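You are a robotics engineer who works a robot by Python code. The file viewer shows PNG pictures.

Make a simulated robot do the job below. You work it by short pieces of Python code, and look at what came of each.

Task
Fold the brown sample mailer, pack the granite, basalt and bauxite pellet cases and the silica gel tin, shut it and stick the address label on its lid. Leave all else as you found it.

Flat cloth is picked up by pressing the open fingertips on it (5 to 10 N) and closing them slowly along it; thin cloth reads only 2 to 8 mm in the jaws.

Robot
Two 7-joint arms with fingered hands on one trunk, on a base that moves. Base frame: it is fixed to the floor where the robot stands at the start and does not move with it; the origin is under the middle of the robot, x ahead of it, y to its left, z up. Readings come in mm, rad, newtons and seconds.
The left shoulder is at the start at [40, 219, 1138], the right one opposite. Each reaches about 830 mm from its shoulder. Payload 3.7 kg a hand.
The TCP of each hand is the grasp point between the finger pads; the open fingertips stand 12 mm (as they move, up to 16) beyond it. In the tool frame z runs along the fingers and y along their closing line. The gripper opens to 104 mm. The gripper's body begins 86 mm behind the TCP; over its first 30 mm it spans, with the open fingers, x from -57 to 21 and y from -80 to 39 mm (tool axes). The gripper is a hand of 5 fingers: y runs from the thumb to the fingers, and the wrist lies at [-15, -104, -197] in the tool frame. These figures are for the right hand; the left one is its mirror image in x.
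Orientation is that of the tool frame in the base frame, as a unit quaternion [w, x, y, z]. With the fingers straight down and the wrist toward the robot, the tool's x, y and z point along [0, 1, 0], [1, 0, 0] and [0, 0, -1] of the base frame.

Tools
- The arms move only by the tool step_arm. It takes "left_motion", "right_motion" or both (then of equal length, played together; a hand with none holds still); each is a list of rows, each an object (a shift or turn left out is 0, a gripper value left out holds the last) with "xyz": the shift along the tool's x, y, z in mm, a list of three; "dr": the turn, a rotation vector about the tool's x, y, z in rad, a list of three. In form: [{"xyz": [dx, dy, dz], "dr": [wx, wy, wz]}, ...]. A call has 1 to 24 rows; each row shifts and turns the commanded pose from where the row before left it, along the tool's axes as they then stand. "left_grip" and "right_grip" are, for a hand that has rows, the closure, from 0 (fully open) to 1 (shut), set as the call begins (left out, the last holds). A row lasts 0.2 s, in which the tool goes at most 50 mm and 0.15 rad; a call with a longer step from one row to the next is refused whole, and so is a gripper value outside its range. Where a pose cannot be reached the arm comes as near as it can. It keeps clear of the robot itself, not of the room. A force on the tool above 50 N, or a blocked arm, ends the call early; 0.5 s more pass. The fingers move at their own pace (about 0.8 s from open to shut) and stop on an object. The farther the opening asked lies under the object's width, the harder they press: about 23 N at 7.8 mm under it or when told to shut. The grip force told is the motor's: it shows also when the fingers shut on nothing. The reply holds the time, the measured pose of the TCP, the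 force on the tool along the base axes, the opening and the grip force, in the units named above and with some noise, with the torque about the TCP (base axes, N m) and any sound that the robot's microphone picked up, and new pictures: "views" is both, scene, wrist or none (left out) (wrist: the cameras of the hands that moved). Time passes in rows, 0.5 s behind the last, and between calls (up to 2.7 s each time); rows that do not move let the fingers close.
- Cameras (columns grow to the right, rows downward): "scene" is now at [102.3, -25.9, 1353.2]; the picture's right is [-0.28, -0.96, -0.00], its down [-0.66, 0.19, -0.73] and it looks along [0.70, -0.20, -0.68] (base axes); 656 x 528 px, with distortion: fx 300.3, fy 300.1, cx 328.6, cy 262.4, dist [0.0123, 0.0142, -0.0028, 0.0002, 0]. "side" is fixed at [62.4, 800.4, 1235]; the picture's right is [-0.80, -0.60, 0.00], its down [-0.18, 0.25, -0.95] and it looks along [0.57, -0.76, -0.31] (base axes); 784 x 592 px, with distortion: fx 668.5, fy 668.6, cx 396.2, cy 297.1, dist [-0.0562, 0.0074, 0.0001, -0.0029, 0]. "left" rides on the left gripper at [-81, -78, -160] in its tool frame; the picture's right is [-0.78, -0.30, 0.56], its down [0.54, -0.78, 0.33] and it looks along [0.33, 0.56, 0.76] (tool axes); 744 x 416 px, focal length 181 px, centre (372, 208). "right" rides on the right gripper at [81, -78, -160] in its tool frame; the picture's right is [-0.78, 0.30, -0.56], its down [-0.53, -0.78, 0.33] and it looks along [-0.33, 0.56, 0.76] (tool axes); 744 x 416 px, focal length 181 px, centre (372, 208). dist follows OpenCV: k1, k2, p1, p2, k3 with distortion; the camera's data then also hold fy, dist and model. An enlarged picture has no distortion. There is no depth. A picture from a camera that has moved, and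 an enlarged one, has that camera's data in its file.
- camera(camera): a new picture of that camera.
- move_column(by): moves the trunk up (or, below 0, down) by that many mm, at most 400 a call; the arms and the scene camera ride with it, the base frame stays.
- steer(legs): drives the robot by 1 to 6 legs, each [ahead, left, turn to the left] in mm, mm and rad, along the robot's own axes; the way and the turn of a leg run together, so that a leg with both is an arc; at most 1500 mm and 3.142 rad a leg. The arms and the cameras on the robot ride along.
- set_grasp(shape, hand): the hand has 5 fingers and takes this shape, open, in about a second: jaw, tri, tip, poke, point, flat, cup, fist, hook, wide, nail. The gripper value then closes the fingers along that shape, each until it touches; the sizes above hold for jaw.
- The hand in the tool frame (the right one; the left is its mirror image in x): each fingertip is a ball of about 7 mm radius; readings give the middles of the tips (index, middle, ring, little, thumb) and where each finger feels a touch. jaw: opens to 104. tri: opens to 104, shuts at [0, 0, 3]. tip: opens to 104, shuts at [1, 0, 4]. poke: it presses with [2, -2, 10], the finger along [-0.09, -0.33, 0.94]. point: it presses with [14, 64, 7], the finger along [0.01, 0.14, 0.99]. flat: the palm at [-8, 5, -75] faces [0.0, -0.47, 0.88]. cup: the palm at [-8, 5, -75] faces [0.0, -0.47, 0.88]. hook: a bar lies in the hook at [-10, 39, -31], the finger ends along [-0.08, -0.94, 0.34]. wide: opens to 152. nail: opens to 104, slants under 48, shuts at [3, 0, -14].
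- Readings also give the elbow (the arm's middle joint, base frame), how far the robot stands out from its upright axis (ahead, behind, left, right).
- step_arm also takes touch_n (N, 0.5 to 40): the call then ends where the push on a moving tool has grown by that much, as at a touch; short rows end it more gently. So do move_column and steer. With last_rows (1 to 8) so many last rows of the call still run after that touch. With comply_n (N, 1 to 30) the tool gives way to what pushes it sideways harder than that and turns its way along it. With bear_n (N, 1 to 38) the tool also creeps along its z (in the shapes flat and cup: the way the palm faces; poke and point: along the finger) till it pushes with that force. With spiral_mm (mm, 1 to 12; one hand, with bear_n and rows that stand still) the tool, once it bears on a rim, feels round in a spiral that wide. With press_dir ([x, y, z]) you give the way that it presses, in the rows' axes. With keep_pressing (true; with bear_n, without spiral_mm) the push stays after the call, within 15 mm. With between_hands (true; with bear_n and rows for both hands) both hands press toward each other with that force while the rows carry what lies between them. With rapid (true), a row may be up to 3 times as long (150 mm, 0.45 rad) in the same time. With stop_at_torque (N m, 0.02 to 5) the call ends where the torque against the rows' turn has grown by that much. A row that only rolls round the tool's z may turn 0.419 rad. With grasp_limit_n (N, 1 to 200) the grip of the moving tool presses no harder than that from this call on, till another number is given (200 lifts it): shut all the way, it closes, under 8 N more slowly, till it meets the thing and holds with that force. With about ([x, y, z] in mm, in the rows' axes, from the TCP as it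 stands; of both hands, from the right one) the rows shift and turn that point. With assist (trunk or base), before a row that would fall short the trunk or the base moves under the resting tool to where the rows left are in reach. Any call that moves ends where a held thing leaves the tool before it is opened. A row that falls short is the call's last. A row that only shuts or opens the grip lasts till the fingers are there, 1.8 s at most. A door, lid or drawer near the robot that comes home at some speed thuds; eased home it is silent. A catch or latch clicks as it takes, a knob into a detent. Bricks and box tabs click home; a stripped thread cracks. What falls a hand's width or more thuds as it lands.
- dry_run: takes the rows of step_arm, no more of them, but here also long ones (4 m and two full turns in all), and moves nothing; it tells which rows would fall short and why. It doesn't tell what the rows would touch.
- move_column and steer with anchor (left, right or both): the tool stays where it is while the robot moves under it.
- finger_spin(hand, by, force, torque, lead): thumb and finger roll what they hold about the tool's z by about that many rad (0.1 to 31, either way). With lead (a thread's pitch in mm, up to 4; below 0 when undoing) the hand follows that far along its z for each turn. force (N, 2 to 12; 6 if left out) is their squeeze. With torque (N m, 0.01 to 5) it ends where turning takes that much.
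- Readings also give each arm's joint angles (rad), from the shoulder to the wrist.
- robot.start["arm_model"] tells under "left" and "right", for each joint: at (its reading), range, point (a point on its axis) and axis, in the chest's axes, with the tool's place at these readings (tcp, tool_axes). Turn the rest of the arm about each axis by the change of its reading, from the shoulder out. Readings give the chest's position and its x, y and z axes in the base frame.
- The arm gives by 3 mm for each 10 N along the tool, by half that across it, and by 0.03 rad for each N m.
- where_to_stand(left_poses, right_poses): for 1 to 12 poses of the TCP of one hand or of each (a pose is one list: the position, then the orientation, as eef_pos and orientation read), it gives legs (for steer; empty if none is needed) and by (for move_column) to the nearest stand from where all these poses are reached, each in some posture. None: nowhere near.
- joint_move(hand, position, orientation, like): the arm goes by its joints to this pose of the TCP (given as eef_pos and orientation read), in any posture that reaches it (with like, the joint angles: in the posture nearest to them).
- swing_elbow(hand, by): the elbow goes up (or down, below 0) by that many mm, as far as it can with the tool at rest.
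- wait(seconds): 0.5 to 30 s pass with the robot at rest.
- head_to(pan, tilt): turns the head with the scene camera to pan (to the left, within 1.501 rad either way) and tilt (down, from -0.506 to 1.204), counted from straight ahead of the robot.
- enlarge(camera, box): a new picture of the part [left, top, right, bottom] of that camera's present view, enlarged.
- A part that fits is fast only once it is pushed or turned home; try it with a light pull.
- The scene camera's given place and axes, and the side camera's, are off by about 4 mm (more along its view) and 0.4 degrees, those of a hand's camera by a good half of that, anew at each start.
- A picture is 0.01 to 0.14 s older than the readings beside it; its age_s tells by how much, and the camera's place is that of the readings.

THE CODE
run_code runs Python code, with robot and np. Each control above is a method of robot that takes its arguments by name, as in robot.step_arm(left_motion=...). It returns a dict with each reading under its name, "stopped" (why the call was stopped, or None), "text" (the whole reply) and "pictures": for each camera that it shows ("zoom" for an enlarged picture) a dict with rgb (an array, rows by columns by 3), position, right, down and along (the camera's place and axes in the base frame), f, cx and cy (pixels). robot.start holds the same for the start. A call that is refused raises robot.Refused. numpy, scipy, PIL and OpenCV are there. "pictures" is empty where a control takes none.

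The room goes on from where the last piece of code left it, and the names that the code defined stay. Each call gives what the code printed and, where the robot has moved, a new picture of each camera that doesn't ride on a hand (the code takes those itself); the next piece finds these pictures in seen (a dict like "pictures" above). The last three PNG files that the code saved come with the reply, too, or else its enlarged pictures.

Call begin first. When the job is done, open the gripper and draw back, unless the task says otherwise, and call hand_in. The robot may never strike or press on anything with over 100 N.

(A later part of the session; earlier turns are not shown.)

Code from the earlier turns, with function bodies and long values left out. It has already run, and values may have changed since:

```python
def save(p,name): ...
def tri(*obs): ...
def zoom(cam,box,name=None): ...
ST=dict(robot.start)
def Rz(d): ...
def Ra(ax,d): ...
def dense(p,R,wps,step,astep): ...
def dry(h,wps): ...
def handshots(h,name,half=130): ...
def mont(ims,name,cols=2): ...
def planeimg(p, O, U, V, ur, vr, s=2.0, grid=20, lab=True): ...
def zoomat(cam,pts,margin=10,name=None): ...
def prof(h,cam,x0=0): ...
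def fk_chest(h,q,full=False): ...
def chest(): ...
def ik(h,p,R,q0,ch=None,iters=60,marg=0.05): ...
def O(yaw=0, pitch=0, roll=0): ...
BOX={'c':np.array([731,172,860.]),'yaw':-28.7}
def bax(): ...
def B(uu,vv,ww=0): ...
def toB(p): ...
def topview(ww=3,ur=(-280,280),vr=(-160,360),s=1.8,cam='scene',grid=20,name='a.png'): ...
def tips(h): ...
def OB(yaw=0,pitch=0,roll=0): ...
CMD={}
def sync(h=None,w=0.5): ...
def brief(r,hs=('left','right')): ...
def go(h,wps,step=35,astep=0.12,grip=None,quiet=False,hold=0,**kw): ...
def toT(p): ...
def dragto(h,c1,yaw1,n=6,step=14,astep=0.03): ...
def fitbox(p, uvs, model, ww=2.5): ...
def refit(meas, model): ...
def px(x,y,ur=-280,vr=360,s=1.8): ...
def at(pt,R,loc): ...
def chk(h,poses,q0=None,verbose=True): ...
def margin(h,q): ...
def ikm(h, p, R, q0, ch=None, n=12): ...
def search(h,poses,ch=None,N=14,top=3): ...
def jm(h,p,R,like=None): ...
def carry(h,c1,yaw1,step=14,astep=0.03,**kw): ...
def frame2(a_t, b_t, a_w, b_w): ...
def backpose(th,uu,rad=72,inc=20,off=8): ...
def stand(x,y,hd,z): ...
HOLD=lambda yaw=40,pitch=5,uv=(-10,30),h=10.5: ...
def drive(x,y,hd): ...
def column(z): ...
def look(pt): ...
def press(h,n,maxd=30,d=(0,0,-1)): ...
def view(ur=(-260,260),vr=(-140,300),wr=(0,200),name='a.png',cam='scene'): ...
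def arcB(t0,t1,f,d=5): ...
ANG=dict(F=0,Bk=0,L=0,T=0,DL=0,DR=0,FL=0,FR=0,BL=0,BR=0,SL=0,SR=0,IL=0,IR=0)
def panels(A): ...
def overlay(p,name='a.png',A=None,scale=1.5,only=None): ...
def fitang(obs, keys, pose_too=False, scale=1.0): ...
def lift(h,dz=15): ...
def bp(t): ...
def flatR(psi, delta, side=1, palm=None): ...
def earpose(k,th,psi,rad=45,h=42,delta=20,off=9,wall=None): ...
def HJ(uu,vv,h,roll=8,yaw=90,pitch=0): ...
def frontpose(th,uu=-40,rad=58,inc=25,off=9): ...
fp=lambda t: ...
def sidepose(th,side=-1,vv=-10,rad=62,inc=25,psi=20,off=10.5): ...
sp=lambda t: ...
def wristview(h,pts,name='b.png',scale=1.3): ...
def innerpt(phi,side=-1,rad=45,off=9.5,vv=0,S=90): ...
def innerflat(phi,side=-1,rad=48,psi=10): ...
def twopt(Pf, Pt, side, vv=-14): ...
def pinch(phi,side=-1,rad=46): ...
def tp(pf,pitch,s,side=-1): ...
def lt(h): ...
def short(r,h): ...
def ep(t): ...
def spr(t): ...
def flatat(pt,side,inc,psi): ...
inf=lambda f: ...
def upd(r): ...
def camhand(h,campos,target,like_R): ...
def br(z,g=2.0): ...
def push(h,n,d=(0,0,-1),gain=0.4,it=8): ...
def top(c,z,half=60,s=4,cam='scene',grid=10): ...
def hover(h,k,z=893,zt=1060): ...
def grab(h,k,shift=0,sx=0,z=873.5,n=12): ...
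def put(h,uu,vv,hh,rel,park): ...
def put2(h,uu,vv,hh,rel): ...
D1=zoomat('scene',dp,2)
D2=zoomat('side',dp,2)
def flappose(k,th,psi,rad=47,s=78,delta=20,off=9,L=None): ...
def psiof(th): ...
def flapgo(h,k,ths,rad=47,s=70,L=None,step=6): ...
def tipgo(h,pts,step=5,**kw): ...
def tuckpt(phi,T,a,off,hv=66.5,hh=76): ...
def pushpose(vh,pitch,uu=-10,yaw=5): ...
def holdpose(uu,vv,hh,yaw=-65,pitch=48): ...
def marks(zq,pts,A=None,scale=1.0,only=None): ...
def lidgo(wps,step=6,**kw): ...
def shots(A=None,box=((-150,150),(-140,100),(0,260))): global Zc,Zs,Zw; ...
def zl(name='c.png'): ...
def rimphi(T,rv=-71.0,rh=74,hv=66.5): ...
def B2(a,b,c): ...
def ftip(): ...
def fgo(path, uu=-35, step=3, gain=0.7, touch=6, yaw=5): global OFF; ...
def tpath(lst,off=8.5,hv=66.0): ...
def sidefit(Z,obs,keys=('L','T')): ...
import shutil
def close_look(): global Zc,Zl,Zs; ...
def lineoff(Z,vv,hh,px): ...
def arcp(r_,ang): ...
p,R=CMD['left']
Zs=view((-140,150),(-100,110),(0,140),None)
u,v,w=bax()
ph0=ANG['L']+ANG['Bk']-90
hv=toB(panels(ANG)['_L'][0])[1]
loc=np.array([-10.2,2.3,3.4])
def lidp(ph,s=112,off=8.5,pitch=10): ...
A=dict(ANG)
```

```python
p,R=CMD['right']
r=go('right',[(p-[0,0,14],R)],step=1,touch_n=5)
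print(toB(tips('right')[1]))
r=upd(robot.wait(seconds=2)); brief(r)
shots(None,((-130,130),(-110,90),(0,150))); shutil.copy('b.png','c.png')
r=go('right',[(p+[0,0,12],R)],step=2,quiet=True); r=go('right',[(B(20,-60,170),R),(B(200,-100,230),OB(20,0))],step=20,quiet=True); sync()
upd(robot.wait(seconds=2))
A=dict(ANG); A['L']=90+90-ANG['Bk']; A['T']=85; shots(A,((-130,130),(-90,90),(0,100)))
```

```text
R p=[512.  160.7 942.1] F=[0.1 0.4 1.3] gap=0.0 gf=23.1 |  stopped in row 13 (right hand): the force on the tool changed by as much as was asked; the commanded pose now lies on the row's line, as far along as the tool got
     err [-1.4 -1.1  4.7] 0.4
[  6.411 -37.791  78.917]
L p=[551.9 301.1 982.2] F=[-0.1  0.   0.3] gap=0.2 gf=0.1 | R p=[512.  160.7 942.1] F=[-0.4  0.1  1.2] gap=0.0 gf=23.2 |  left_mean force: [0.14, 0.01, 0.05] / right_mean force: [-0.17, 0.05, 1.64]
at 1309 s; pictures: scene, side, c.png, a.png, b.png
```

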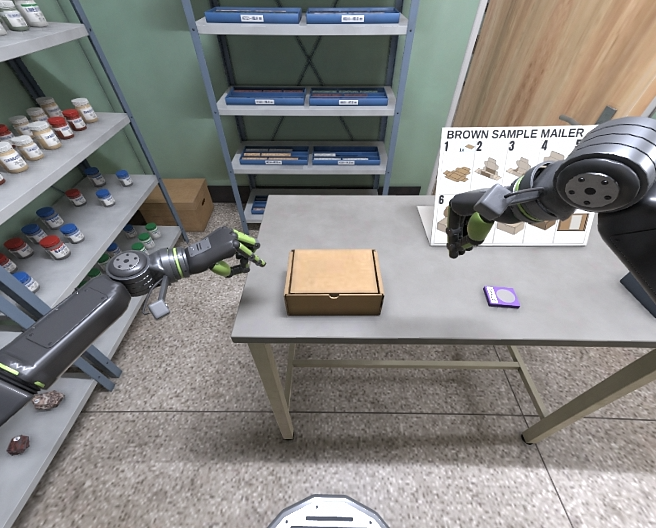

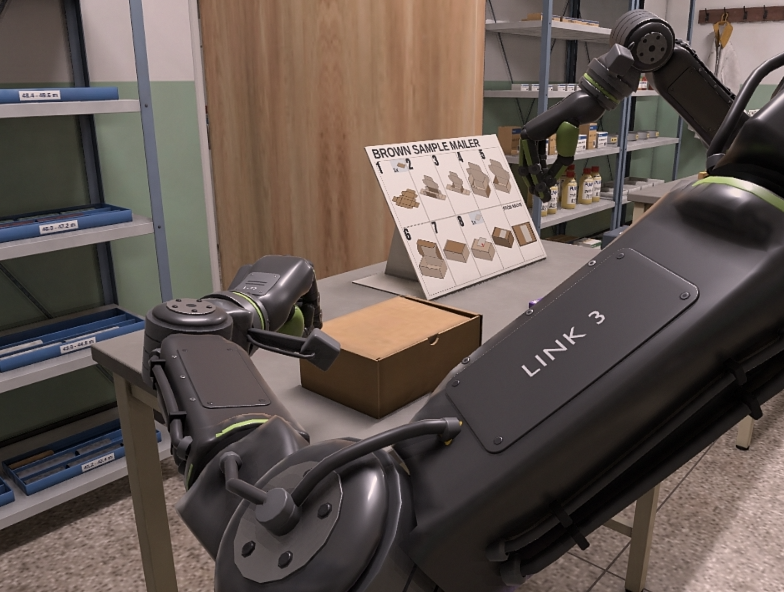

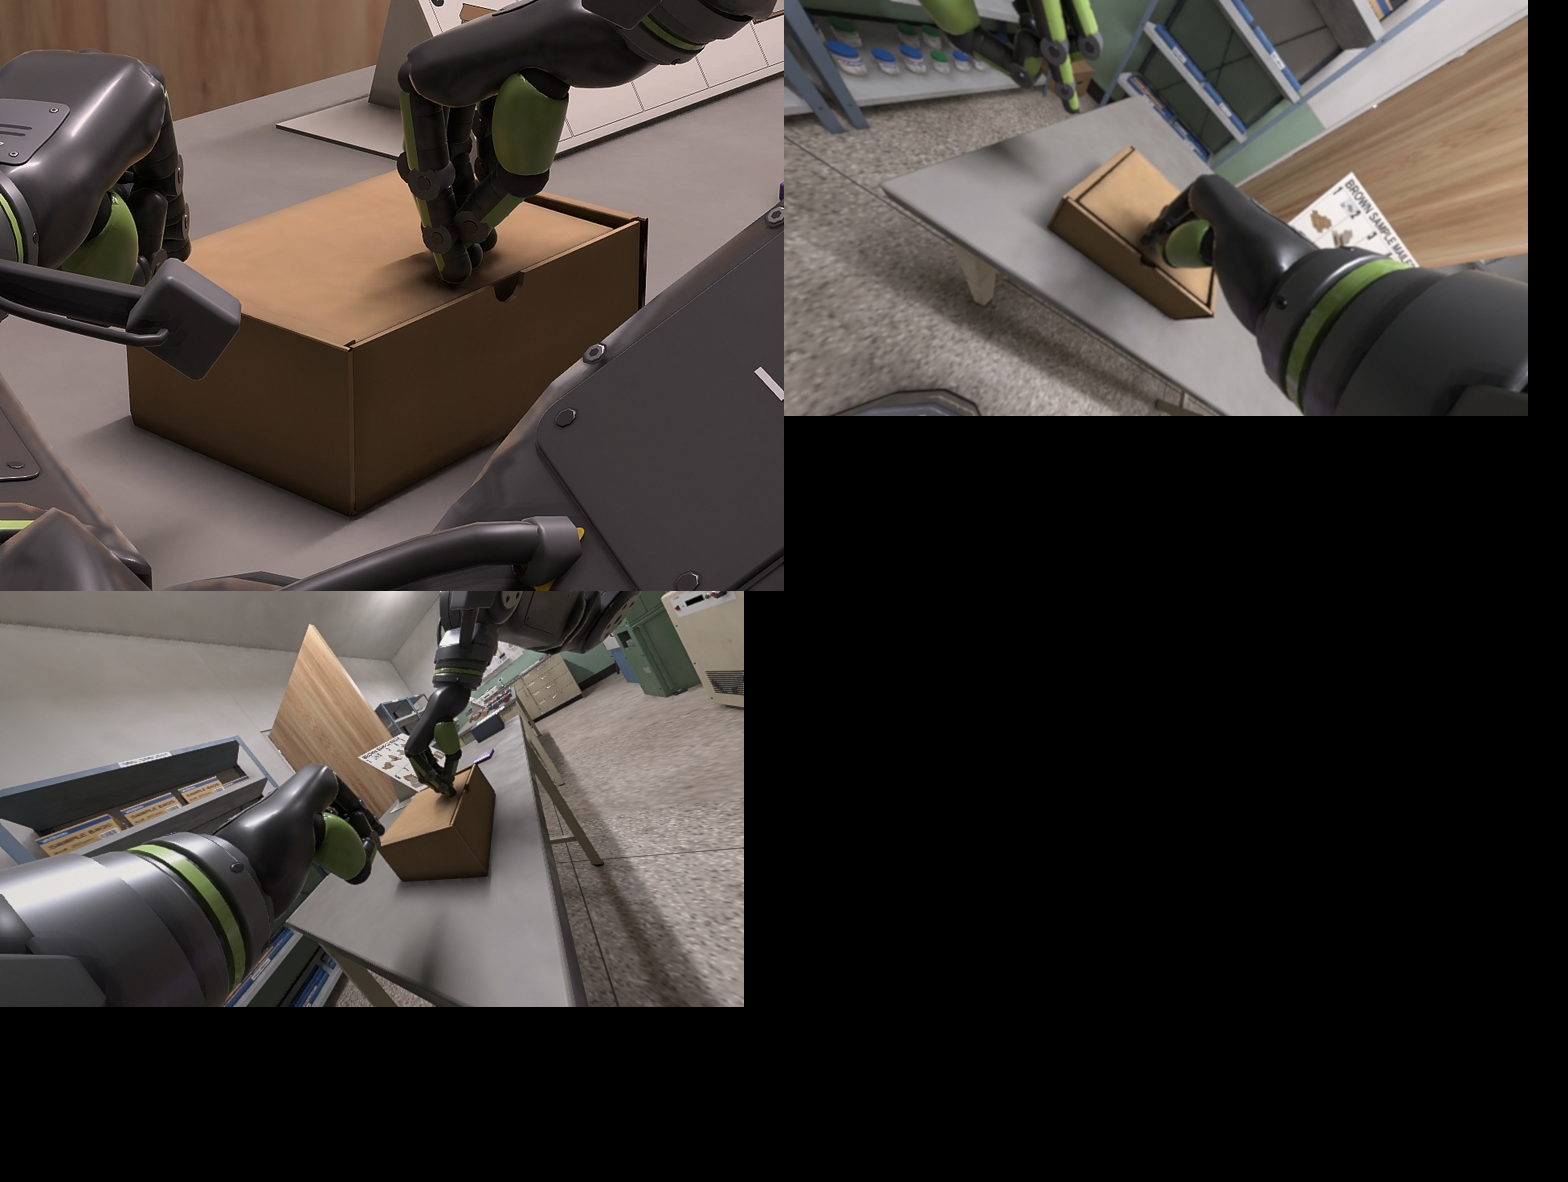

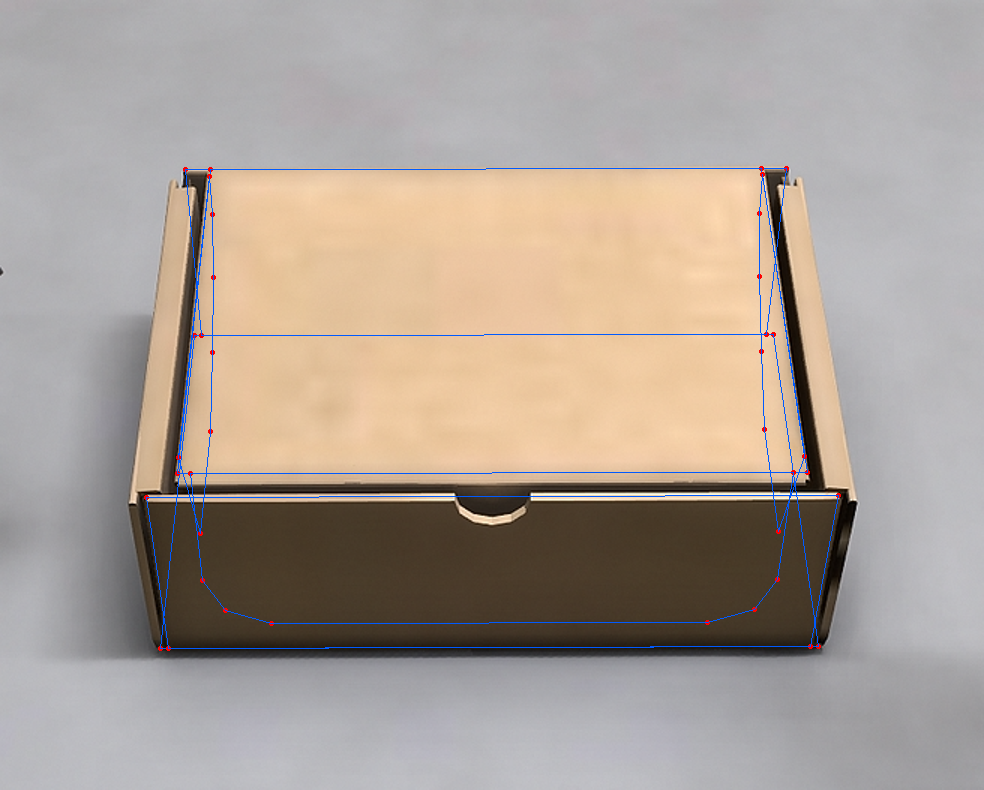

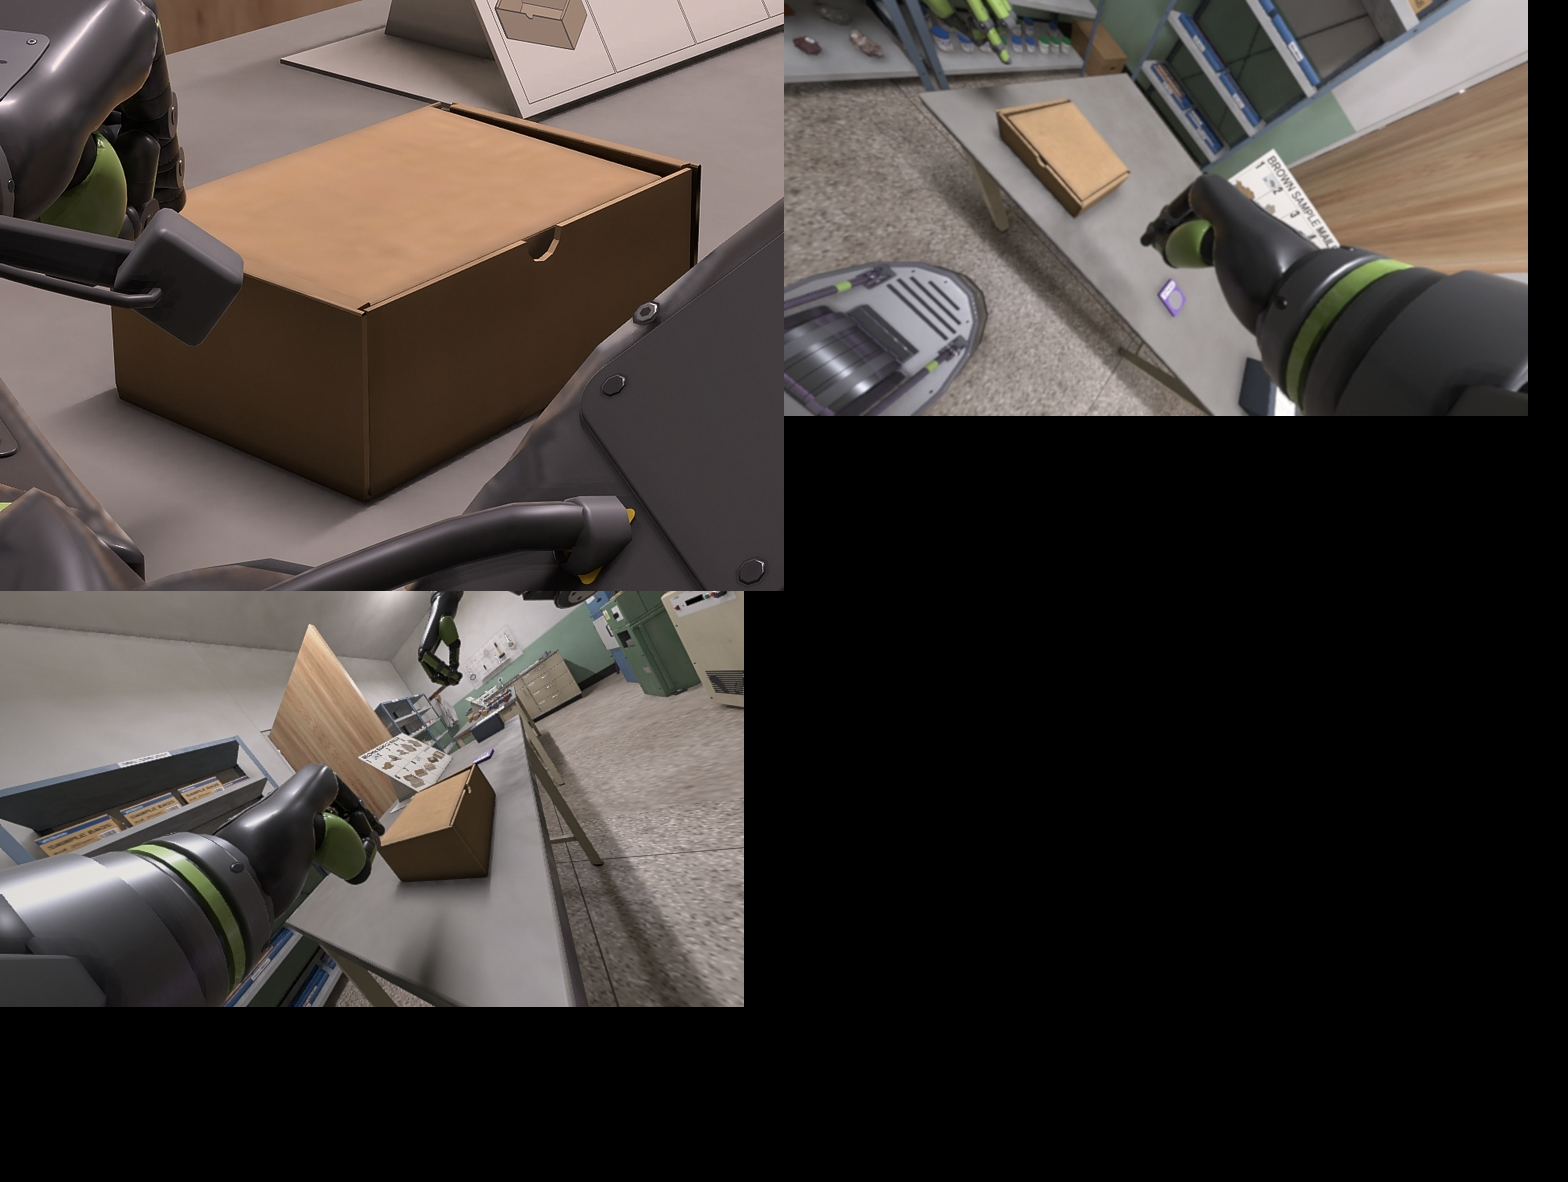

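```python
p,R=CMD['left']
r=go('left',[(p-80*v+30*w-20*u,R)],step=20,quiet=True)
r=drive(70,205,-5.5); look(B(0,0,80))
ANG['L']=97.5; ANG['T']=84
Zs=view((-130,130),(-90,100),(0,100),None); overlay(Zs,'a.png',only=['F','Bk','L','base','SL','SR'])
LTp=[holdpose(-150,0,125),holdpose(-99.5,0,96)]
chk('left',LTp)
ix=np.array([6.1,-0.3,2.9])
def backp(vv,hh=62,uu=-25): return at(B2(uu,vv,hh),OB(70,0),ix)
chk('right',[backp(0,170,60),backp(105,130),backp(100),backp(75)])
```

```text
L p=[ 549.2  326.2 1012.1] F=[ 0.  -0.5  0.2] gap=0.2 gf=0.1 | R p=[ 516.4  -41.4 1091.4] F=[ 0.1  0.2 -0.5] gap=0.0 gf=23.3 |  
[70.5, 208.7, -0.105] [72.7, 206.2, 1216.3] [520.0, 302.0, 567.0, 525.0]
[567. 302. 986.] e=0.000 [ 0.42  0.93 -0.59  1.75  2.37 -0.63 -1.4 ] elbow [ 252.  659. 1044.]
[563. 252. 957.] e=0.000 [ 0.44  0.82 -0.7   1.74  2.28 -0.53 -1.4 ] elbow [ 265.  633. 1021.]
[ 556.   87. 1033.] e=0.000 [ 1.05  0.5  -0.77  1.67  1.34 -1.49 -0.34] elbow [ 327. -179. 1092.]
[667. 164. 993.] e=0.000 [ 1.21  0.12 -0.87  0.99  1.25 -1.32 -0.61] elbow [ 384.  -68. 1119.]
[662. 164. 925.] e=0.000 [ 1.1   0.12 -0.89  0.97  1.22 -1.22 -0.67] elbow [ 372.  -66. 1087.]
[637. 166. 925.] e=0.000 [ 1.04  0.19 -0.9   1.14  1.2  -1.23 -0.57] elbow [ 360.  -85. 1073.]
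at 1314 s; pictures: scene, side, a.png
```

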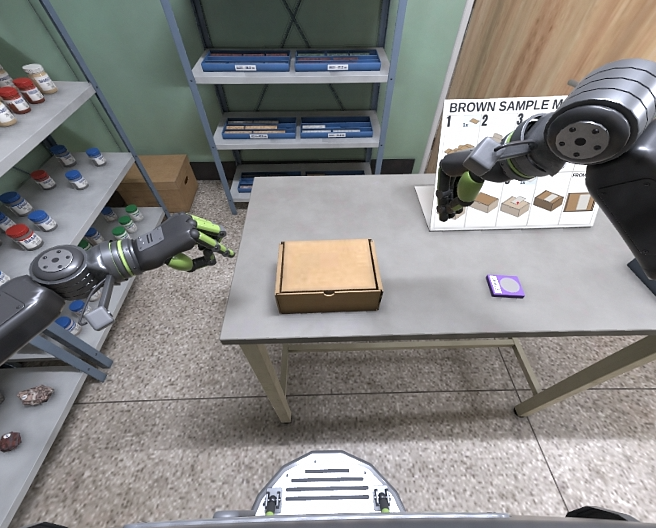

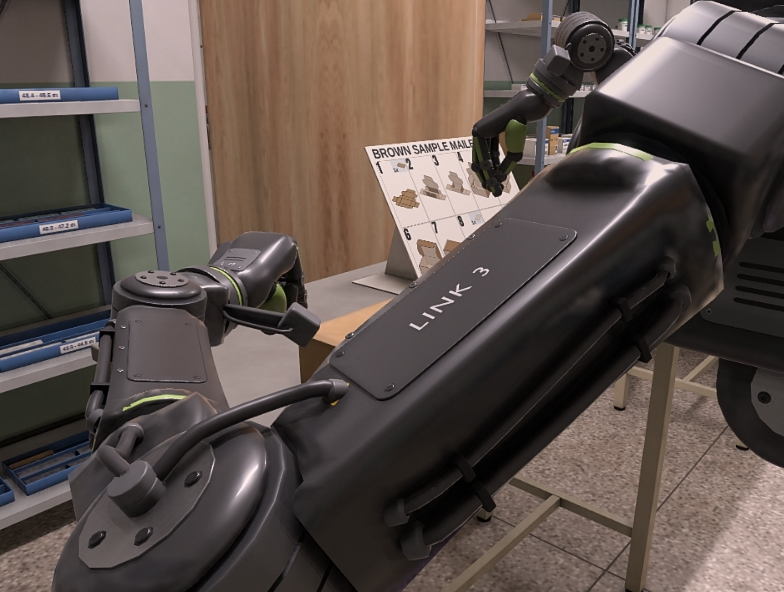

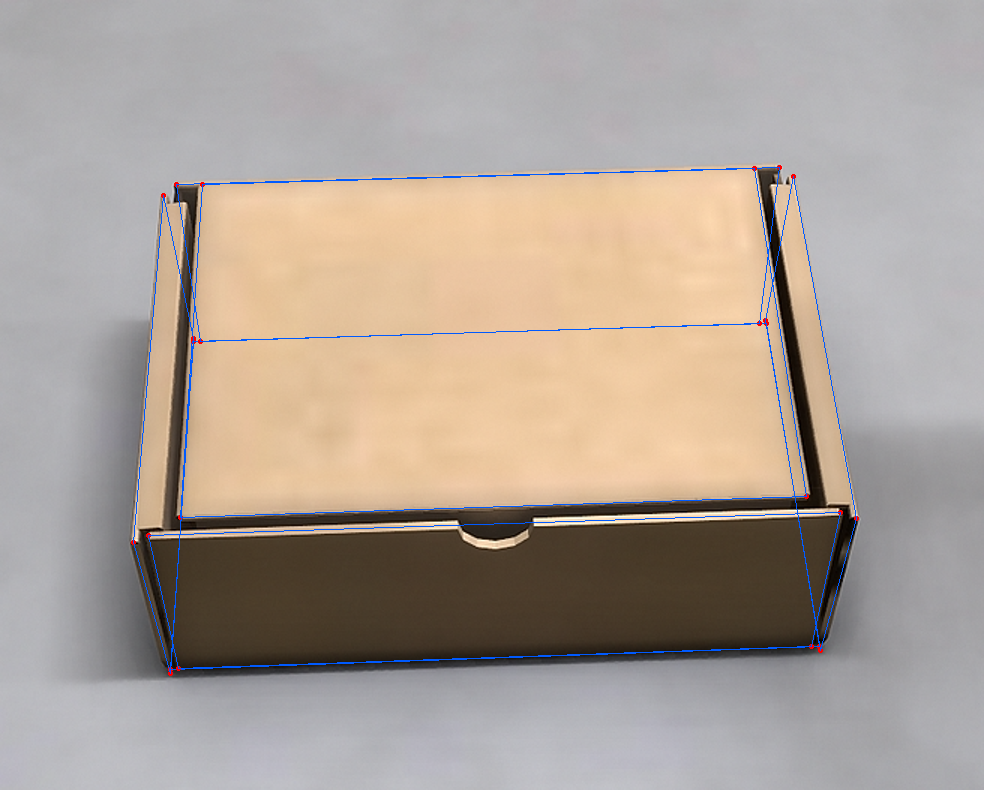

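```python
r=go('right',[backp(0,170,60),backp(100,130),backp(94)],step=20,quiet=True); sync('right')
r=go('left',LTp,step=12,quiet=True); sync('left')
r=press('left',13,maxd=18)
print(toB(tips('left')[0]))
for vv in(84,80,77):
    r=go('right',[backp(vv)],step=1,touch_n=6,hold=3,quiet=True)
    print(vv,toB(tips('right')[0]).round(1),ST['right_mean force'],ST['left_mean force'],toB(tips('left')[0]).round(1))
    if r['stopped']: break
Zs=view((-130,130),(-90,100),(0,100),None); overlay(Zs,'a.png',only=['F','Bk','L','base','SL','SR'])
```

```text
L p=[562.5 253.8 943.1] F=[-0.4 -0.7  0.3] gap=0.2 gf=0.0 |  left_touch: [[-3.2, -3.2, 8.3], -, -, -, -] / stopped in row 9 (left hand): the force on the tool changed by as much as was asked; the commanded pose now lies on the row's line, as far along as the tool got
     err [-0.7  3.3  3.8] 0.2
L p=[562.4 252.4 942.6] F=[-1.5  0.6  8. ] gap=0.2 gf=0.1 |  left_touch: [[-1.4, -0.8, 6.4], -, -, -, -]
     err [-0.1 -1.4  5.5] 0.3
L p=[562.9 253.1 942. ] F=[-1.   0.4 11.1] gap=0.2 gf=0.0 |  left_touch: [[-2.6, -2.6, 6.3], -, -, -, -]
     err [ 0.4 -0.7  6.8] 0.6
L p=[561.7 253.  940.5] F=[-1.6  2.1 12. ] gap=0.2 gf=0.2 |  left_touch: [[-1.8, -0.6, 5.9], -, -, -, -]
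     err [-0.8 -0.8  6.4] 0.6
L p=[561.4 253.4 940.1] F=[-2.7  1.9 11.2] gap=0.2 gf=0.0 |  left_touch: [[-1.1, -0.3, 7.4], -, -, -, -]
     err [-1.1 -0.4  6.7] 0.7
L p=[562.4 253.4 940.6] F=[-2.8  2.9 12.6] gap=0.2 gf=0.0 |  left_touch: [[-2.2, 1.3, 6.8], -, -, -, -]
     err [-0.1 -0.4  8.1] 0.6
L p=[562.4 253.4 940.5] F=[-3.1  2.3 12.5] gap=0.2 gf=0.1 |  left_mean force: [-3.27, 3.05, 12.47] / left_touch: [[-1.6, 0.6, 6.3], -, -, -, -] / right_mean force: [0.32, -0.25, 0.16]
[-96.115  -0.07   80.135]
84 [-22.   85.3  63.2] [0.11, 0.17, -0.25] [-3.34, 2.89, 12.46] [-95.5   0.9  80.4]
80 [-20.8  81.6  62.6] [3.1, -0.12, 0.83] [-3.2, 2.89, 12.68] [-95.4   0.9  80.4]
77 [-21.   78.7  63.8] [3.33, 0.79, 0.78] [-3.5, 3.16, 12.74] [-95.4   0.9  80.4]
at 1337 s; pictures: scene, side, a.png
```

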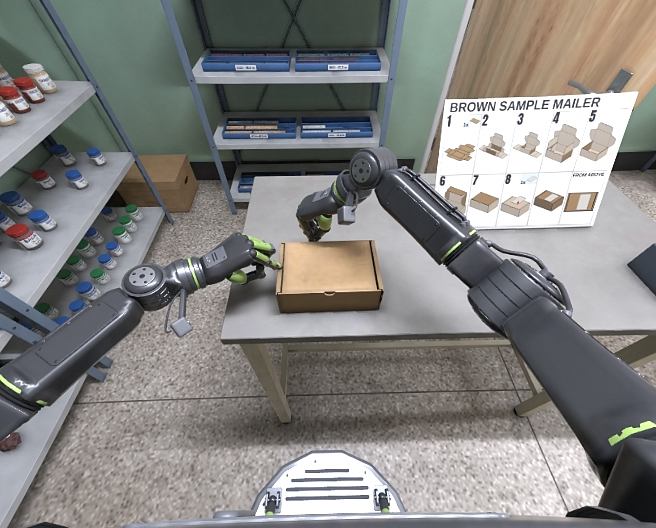

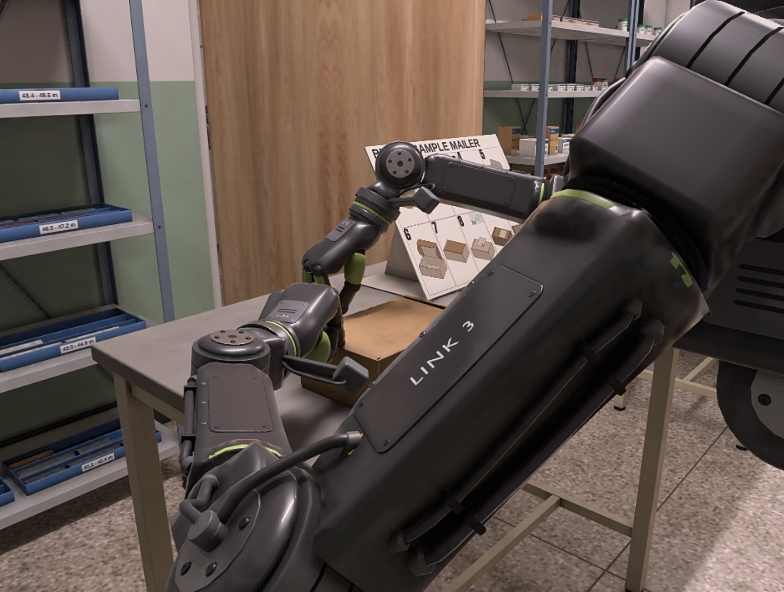

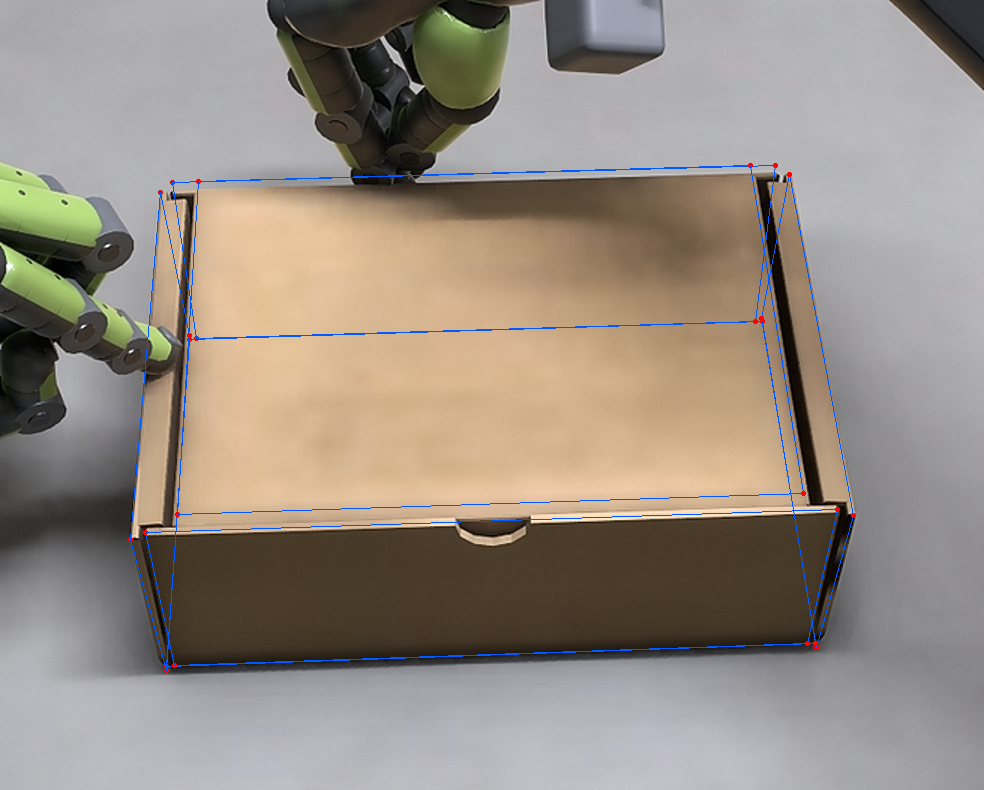

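```python
r=go('right',[backp(74.5)],step=0.8,touch_n=5,hold=3,quiet=True)
print(toB(tips('right')[0]).round(1),ST['right_mean force'],ST['left_mean force'],toB(tips('left')[0]).round(1))
r=go('right',[backp(92)],step=3,quiet=True)
lift('left',16)
r=go('left',[holdpose(-200,-30,160)],step=20,quiet=True)
r=go('right',[backp(95,140),(B(220,-60,230),OB(25))],step=20,quiet=True); sync()
Zs=view((-130,130),(-90,100),(0,100),None); overlay(Zs,'a.png',only=['F','Bk','L','base','SL','SR']); save(Zs,'b.png')
```

```text
[-20.1  77.3  63.6] [4.87, -0.89, 1.02] [-3.61, 2.92, 12.97] [-96.2   1.2  80.2]
at 1348 s; pictures: scene, side, a.png, b.png
```

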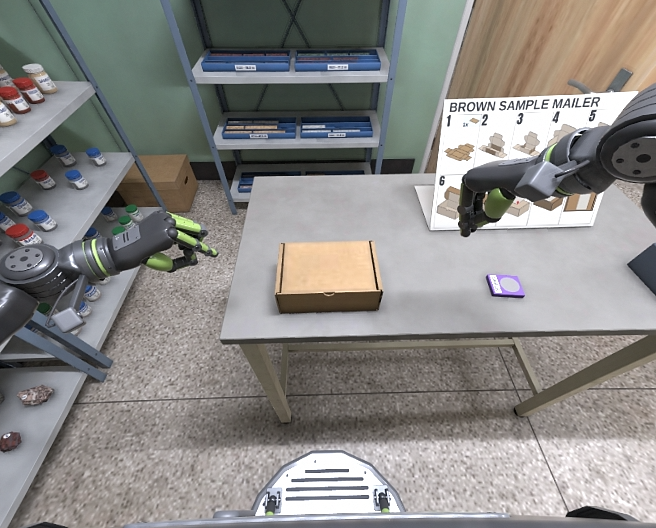

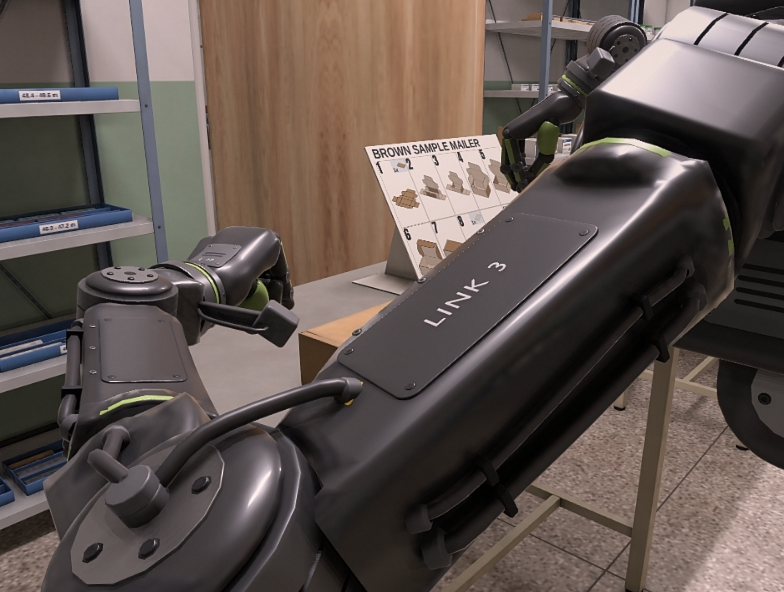

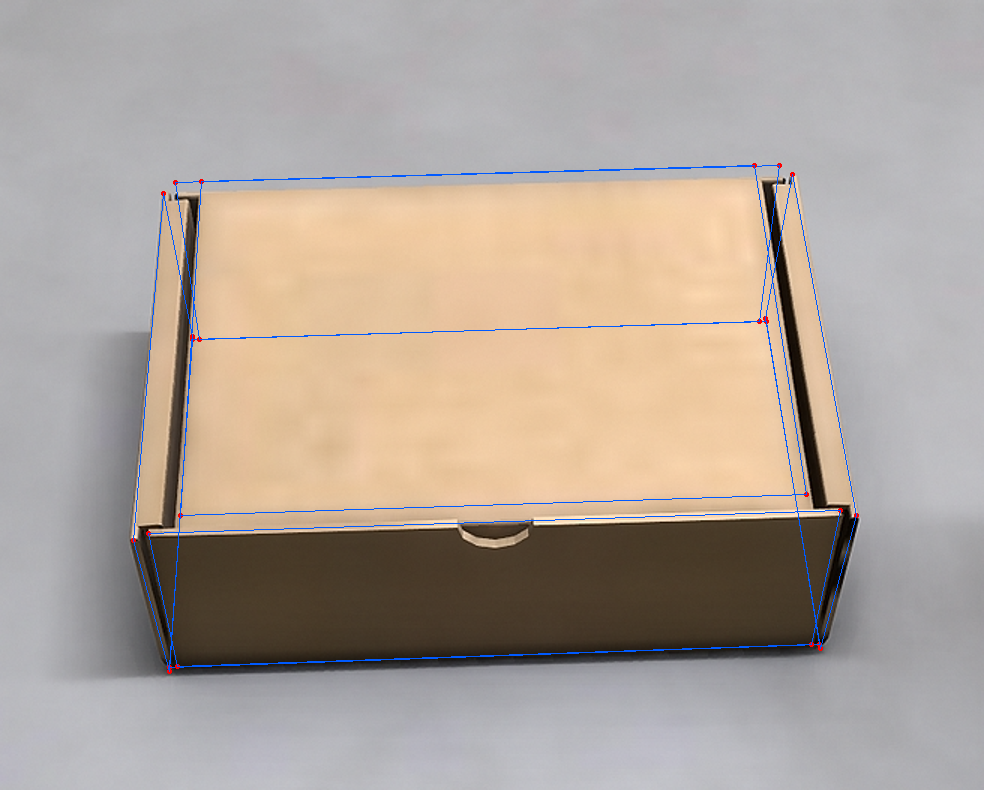

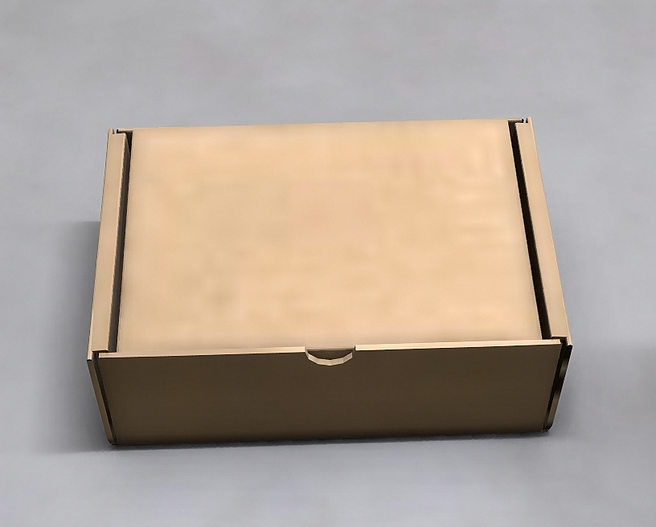

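```python
fitang([(Zs,(177,197),'Bk',1),(Zs,(784,179),'Bk',2),(Zs,(148,537),'F',1),(Zs,(841,513),'F',2),(Zs,(179,666),'F',0),(Zs,(812,644),'F',3),(Zs,(133,540),'SL',1),(Zs,(857,517),'SR',1),(Zs,(164,193),'SL',2),(Zs,(793,175),'SR',2)],['F','Bk'],pose_too=True,scale=1.5)
u,v,w=bax(); ANG['L']=93
z=zoom('scene',[495,160,605,225],'a.png')
LAB={}
for nm,a,b in[('BL',(282,120),(239,173)),('BR',(462,155),(332,134)),('FL',(224,345),(604,225)),('FR',(421,389),(693,182))]:
    X,res=tri((D1,a),(D2,b)); LAB[nm]=X; print(nm,X.round(1),res)
for nm,a,b in[('peel L tip',(207,291),(511,226)),('peel L root',(211,272),(487,220)),('disp top FL',(189,268),(472,229)),('disp top BL',(247,70),(130,178)),('disp bot FL',(184,357),(445,458))]:
    X,res=tri((D1,a),(D2,b)); print(nm,X.round(1),res)
print(np.linalg.norm(LAB['BL']-LAB['FL']),np.linalg.norm(LAB['BR']-LAB['FR']),np.linalg.norm(LAB['BL']-LAB['BR']),np.linalg.norm(LAB['FL']-LAB['FR']))
```

```text
{'F': 91.3, 'Bk': 89.6} res [-1.  -0.2 -0.5  0.2  0.4 -0.5  0.4  0.4 -0.4  0.3 -0.   0.5  0.4 -0.   0.  -0.5  0.1 -0.2  0.6 -0.2] {'c': array([554.742, 151.89 , 860.   ]), 'yaw': np.float64(-4.410514670888632)}
BL [ 502.3 -564.7  937.4] [0.3, 0.3]
BR [ 498.2 -640.9  937.6] [0.0, 0.0]
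FL [ 389.7 -558.1  937. ] [1.2, 1.2]
FR [ 384.2 -633.9  937.8] [0.4, 0.4]
peel L tip [ 413.5 -547.5  935.4] [1.1, 1.1]
peel L root [ 421.2 -547.7  936.5] [0.5, 0.5]
disp top FL [ 422.6 -538.7  935.1] [0.7, 0.7]
disp top BL [ 529.5 -545.8  935.1] [0.8, 0.8]
disp bot FL [ 422.5 -539.7  863.7] [0.7, 0.7]
112.77082456584257 114.18992453951937 76.28807240115849 75.97678285994293
at 1348 s; pictures: a.png
```

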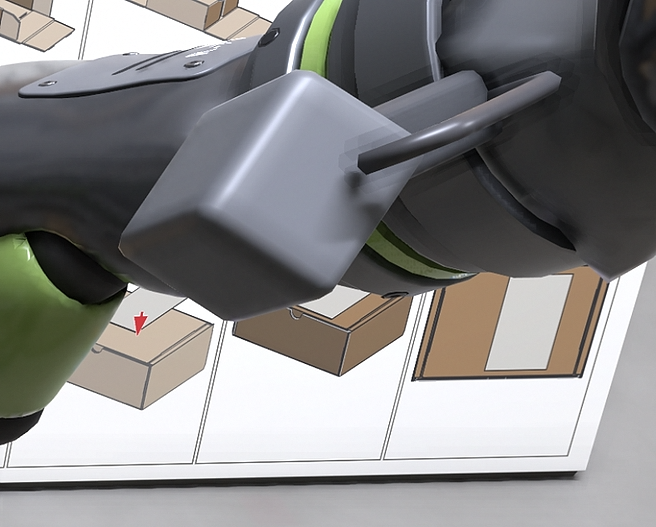

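```python
LF=(LAB['FL']+LAB['FR'])/2; LB=(LAB['BL']+LAB['BR'])/2; ld=(LB-LF); ld[2]=0; ld/=np.linalg.norm(ld); lyaw=np.degrees(np.arctan2(ld[1],ld[0])); print(LF,lyaw)
def PU(yaw,down=0): return O(yaw,90-down)@Rz(180)
print(np.round(PU(0),2))
Rc=chest()[1]
for bx,by,cz in[(-15,-470,1217),(-15,-560,1217),(-15,-400,1217),(-15,-330,1217),(-15,-640,1217)]:
    ch=(np.array([bx,by,cz*1.0]),Rc); print(bx,by,cz)
    search('right',[(LF-30*ld+[0,0,100],PU(lyaw)),(LF-30*ld,PU(lyaw)),(LF+10*ld,PU(lyaw))],ch,N=12,top=2)
for bx,by,cz in[(-10,280,1217),(30,280,1217),(-10,150,1217),(-10,400,1217)]:
    ch=(np.array([bx,by,cz*1.0]),Rc); print('box',bx,by,cz)
    search('right',[(B(0,-45,180),PU(BOX['yaw'],10)),(B(0,-45,105),PU(BOX['yaw'],17)),(B(0,-90,105),PU(BOX['yaw'],17))],ch,N=12,top=2)
```

```text
[ 386.962 -595.962  937.424] -3.4605504298208754
[[ 0. -0.  1.]
 [-1. -0.  0.]
 [ 0. -1. -0.]]
-15 -470 1217
-15 -560 1217
  m=0.18 [ 1.86 -0.08 -2.05  2.34 -2.32  1.73  2.48] -> [ 1.58 -0.05 -2.25  2.1  -2.64  1.65  2.41] elbow [ 308. -766. 1299.]
  m=0.18 [ 1.9  -0.1  -2.06  2.34  0.84 -1.7  -0.63] -> [ 1.44  0.05 -2.14  2.1   0.39 -1.72 -0.9 ] elbow [ 305. -760. 1309.]
-15 -400 1217
-15 -330 1217
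-15 -640 1217
  m=0.13 [ 1.77 -0.27 -1.93  2.09 -2.27  1.78  2.38] -> [ 1.43 -0.2  -2.09  1.87 -2.62  1.71  2.24] elbow [ 306. -787. 1270.]
  m=0.12 [ 1.8  -0.28 -1.94  2.09  0.89 -1.76 -0.74] -> [ 1.35 -0.15 -2.03  1.88  0.44 -1.76 -0.99] elbow [ 304. -784. 1278.]
box -10 280 1217
  m=0.42 [ 1.61  0.49 -1.75  2.04 -2.38  1.42  1.65] -> [ 1.51  0.48 -1.85  2.09 -2.41  1.41  1.75] elbow [ 281. -100. 1225.]
  m=0.42 [ 1.59  0.49 -1.74  2.04  0.76 -1.43 -1.5 ] -> [ 1.42  0.5  -1.75  2.09  0.69 -1.47 -1.46] elbow [ 280. -101. 1221.]
box 30 280 1217
  m=0.29 [ 1.56  0.52 -1.71  2.18 -2.41  1.54  1.71] -> [ 1.53  0.48 -1.9   2.23 -2.43  1.48  1.88] elbow [ 317. -107. 1211.]
  m=0.29 [ 1.4   0.52 -1.55  2.19  0.67 -1.64 -1.54] -> [ 1.44  0.5  -1.8   2.23  0.67 -1.54 -1.34] elbow [ 312. -109. 1172.]
box -10 150 1217
  m=0.46 [ 1.62  0.07 -1.75  1.77  0.83 -1.51 -1.37] -> [ 1.48  0.06 -1.8   1.82  0.81 -1.52 -1.3 ] elbow [ 322. -105. 1229.]
  m=0.44 [ 1.69  0.06 -1.82  1.77 -2.25  1.44  1.82] -> [ 1.56  0.04 -1.88  1.82 -2.27  1.44  1.91] elbow [ 321.  -99. 1252.]
box -10 400 1217
  m=0.33 [ 1.18  0.86 -1.26  2.13 -2.47  1.42  1.19] -> [ 1.24  0.91 -1.55  2.19 -2.49  1.33  1.36] elbow [ 189.  -68. 1141.]
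  m=0.33 [ 1.31  0.88 -1.4   2.13  0.7  -1.36 -1.88] -> [ 1.2   0.91 -1.5   2.19  0.65 -1.34 -1.8 ] elbow [ 192.  -72. 1165.]
at 1348 s; pictures: none, as the robot has not moved
```

```python
ch=(np.array([-30,-540,1217.]),Rz(-8)@Rc)
res=search('right',[(LF-30*ld+[0,0,100],PU(lyaw)),(LF-30*ld,PU(lyaw)),(LF+10*ld,PU(lyaw))],ch,N=14,top=3)
r=go('left',[((540,440,1110),O(-35,20))],step=25)
r=go('right',[((510,-90,1120),O(15))],step=25,quiet=True)
r=drive(-15,200,-5.5)
r=drive(-20,-530,-5.5)
look((450,-600,930))
```

```text
m=0.23 [ 1.79 -0.03 -2.    2.28  0.69 -1.66 -0.87] -> [ 1.33  0.09 -2.01  2.03  0.26 -1.63 -1.16] elbow [ 264. -806. 1278.]
  m=0.20 [ 0.14 -0.2  -0.98  2.28  2.51  1.75  0.44] -> [ 0.06 -0.08 -0.89  2.03  2.57  1.37  0.6 ] elbow [  26. -695.  915.]
  m=0.18 [ 1.81 -0.04 -2.02  2.28 -2.44  1.65  2.29] -> [ 1.61 -0.08 -2.25  2.03 -2.68  1.5   2.32] elbow [ 264. -802. 1284.]
L p=[ 540.2  440.6 1109. ] F=[-0.5 -0.8  0.3] gap=0.2 gf=0.0 |  
     err [ 0.2  0.6 -1. ] 0.5
L p=[ 454.5  430.8 1109.7] F=[ 0.8 -0.5  0.1] gap=0.2 gf=0.0 | R p=[ 424.5  -97.9 1121.8] F=[ 0.2 -0.7 -0.5] gap=0.0 gf=22.7 |  
[-15.4, 199.3, -0.105] [-14.2, 197.2, 1216.6] [517.0, 304.0, 603.0, 545.0]
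L p=[ 454.2 -304.1 1110.6] F=[-0.2  0.1  1.3] gap=0.2 gf=0.0 | R p=[ 423.6 -832.9 1120.6] F=[0.  0.1 0.2] gap=0.0 gf=22.8 |  
[-16.5, -538.0, -0.097] [-15.1, -537.3, 1216.3] [518.0, 303.0, 601.0, 548.0]
at 1359 s; pictures: scene, side
```

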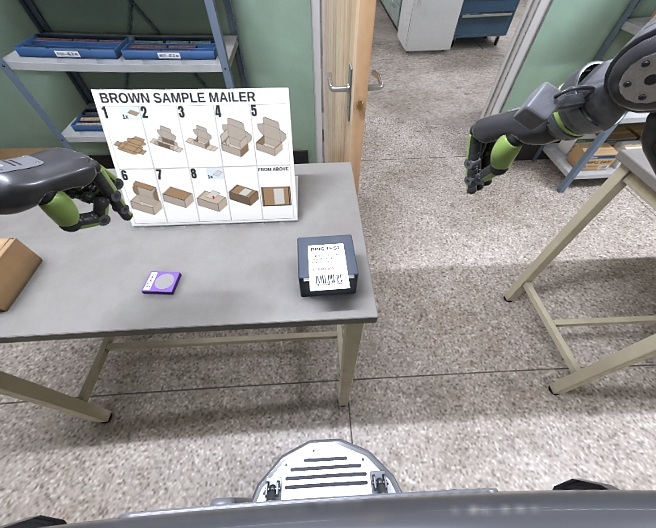

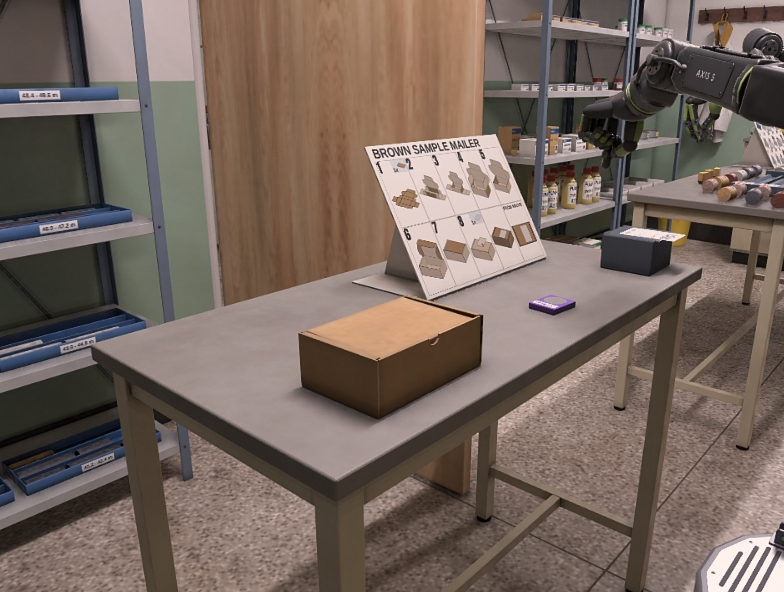

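```python
z=zoom('scene',[190,162,300,228],'a.png')
D3=zoomat('scene',[(a,b,c) for a in(375,540) for b in(-530,-660) for c in(930,940)],2); save(D3,'b.png')
upd(robot.set_grasp(shape='tri',hand='right')); sync()
for g in(0.6,0.85,1.0):
    r=go('right',[(None,None)],grip=g,hold=4,quiet=True,grasp_limit_n=8); print(g,ST['right_finger_gap'],ST['right_fingertips'])
r=go('right',[(None,None)],grip=0.72,hold=2,quiet=True)
r=drive(-22,-540,-13)
Pt=(np.array([470,-760,1090.]),PU(0,5))
res=search('right',[Pt,(LF-25*ld+[0,0,100],PU(lyaw)),(LF-25*ld,PU(lyaw)),(LF+10*ld,PU(lyaw))],None,N=16,top=4)
print(ST['right_joint angles'])
```

```text
0.6 42.2 [[8.6, 27.6, 4.7], [-9.6, 28.2, 4.1], [-24.9, -7.7, -54.9], [-35.7, -7.7, -61.8], [-0.2, -28.2, 3.1]]
0.85 16.9 [[9.4, 14.8, 4.2], [-8.6, 15.5, 4.3], [-25.8, -7.1, -56.1], [-35.9, -8.9, -62.7], [0.1, -16.3, 3.7]]
1.0 0.2 [[9.5, 3.4, 4.2], [-8.7, 2.1, 2.4], [-24.7, -7.0, -63.8], [-36.7, -7.5, -70.1], [0.2, -4.4, 1.9]]
L p=[ 473.3 -369.4 1110. ] F=[ 0.1 -0.1  0. ] gap=0.2 gf=0.0 | R p=[ 374.2 -889.3 1121.4] F=[ 0.4  0.  -0.1] gap=29.5 gf=0.0 |  
[-20.9, -538.6, -0.233] [-21.2, -537.4, 1216.7] [530.0, 303.0, 604.0, 545.0]
  m=0.18 [ 1.44  0.75 -1.44  2.19  0.72 -1.35 -1.89] -> [ 1.32  0.11 -2.02  2.06  0.25 -1.66 -1.15] elbow [  158. -1010.  1188.]
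  m=0.16 [ 1.52  0.75 -1.53  2.19 -2.4   1.31  1.3 ] -> [ 1.58 -0.06 -2.24  2.06 -2.71  1.55  2.31] elbow [  158. -1011.  1206.]
[1.042, 0.92, -0.496, 2.025, 1.204, -1.698, 0.419]
at 1371 s; pictures: scene, side, a.png, b.png
```

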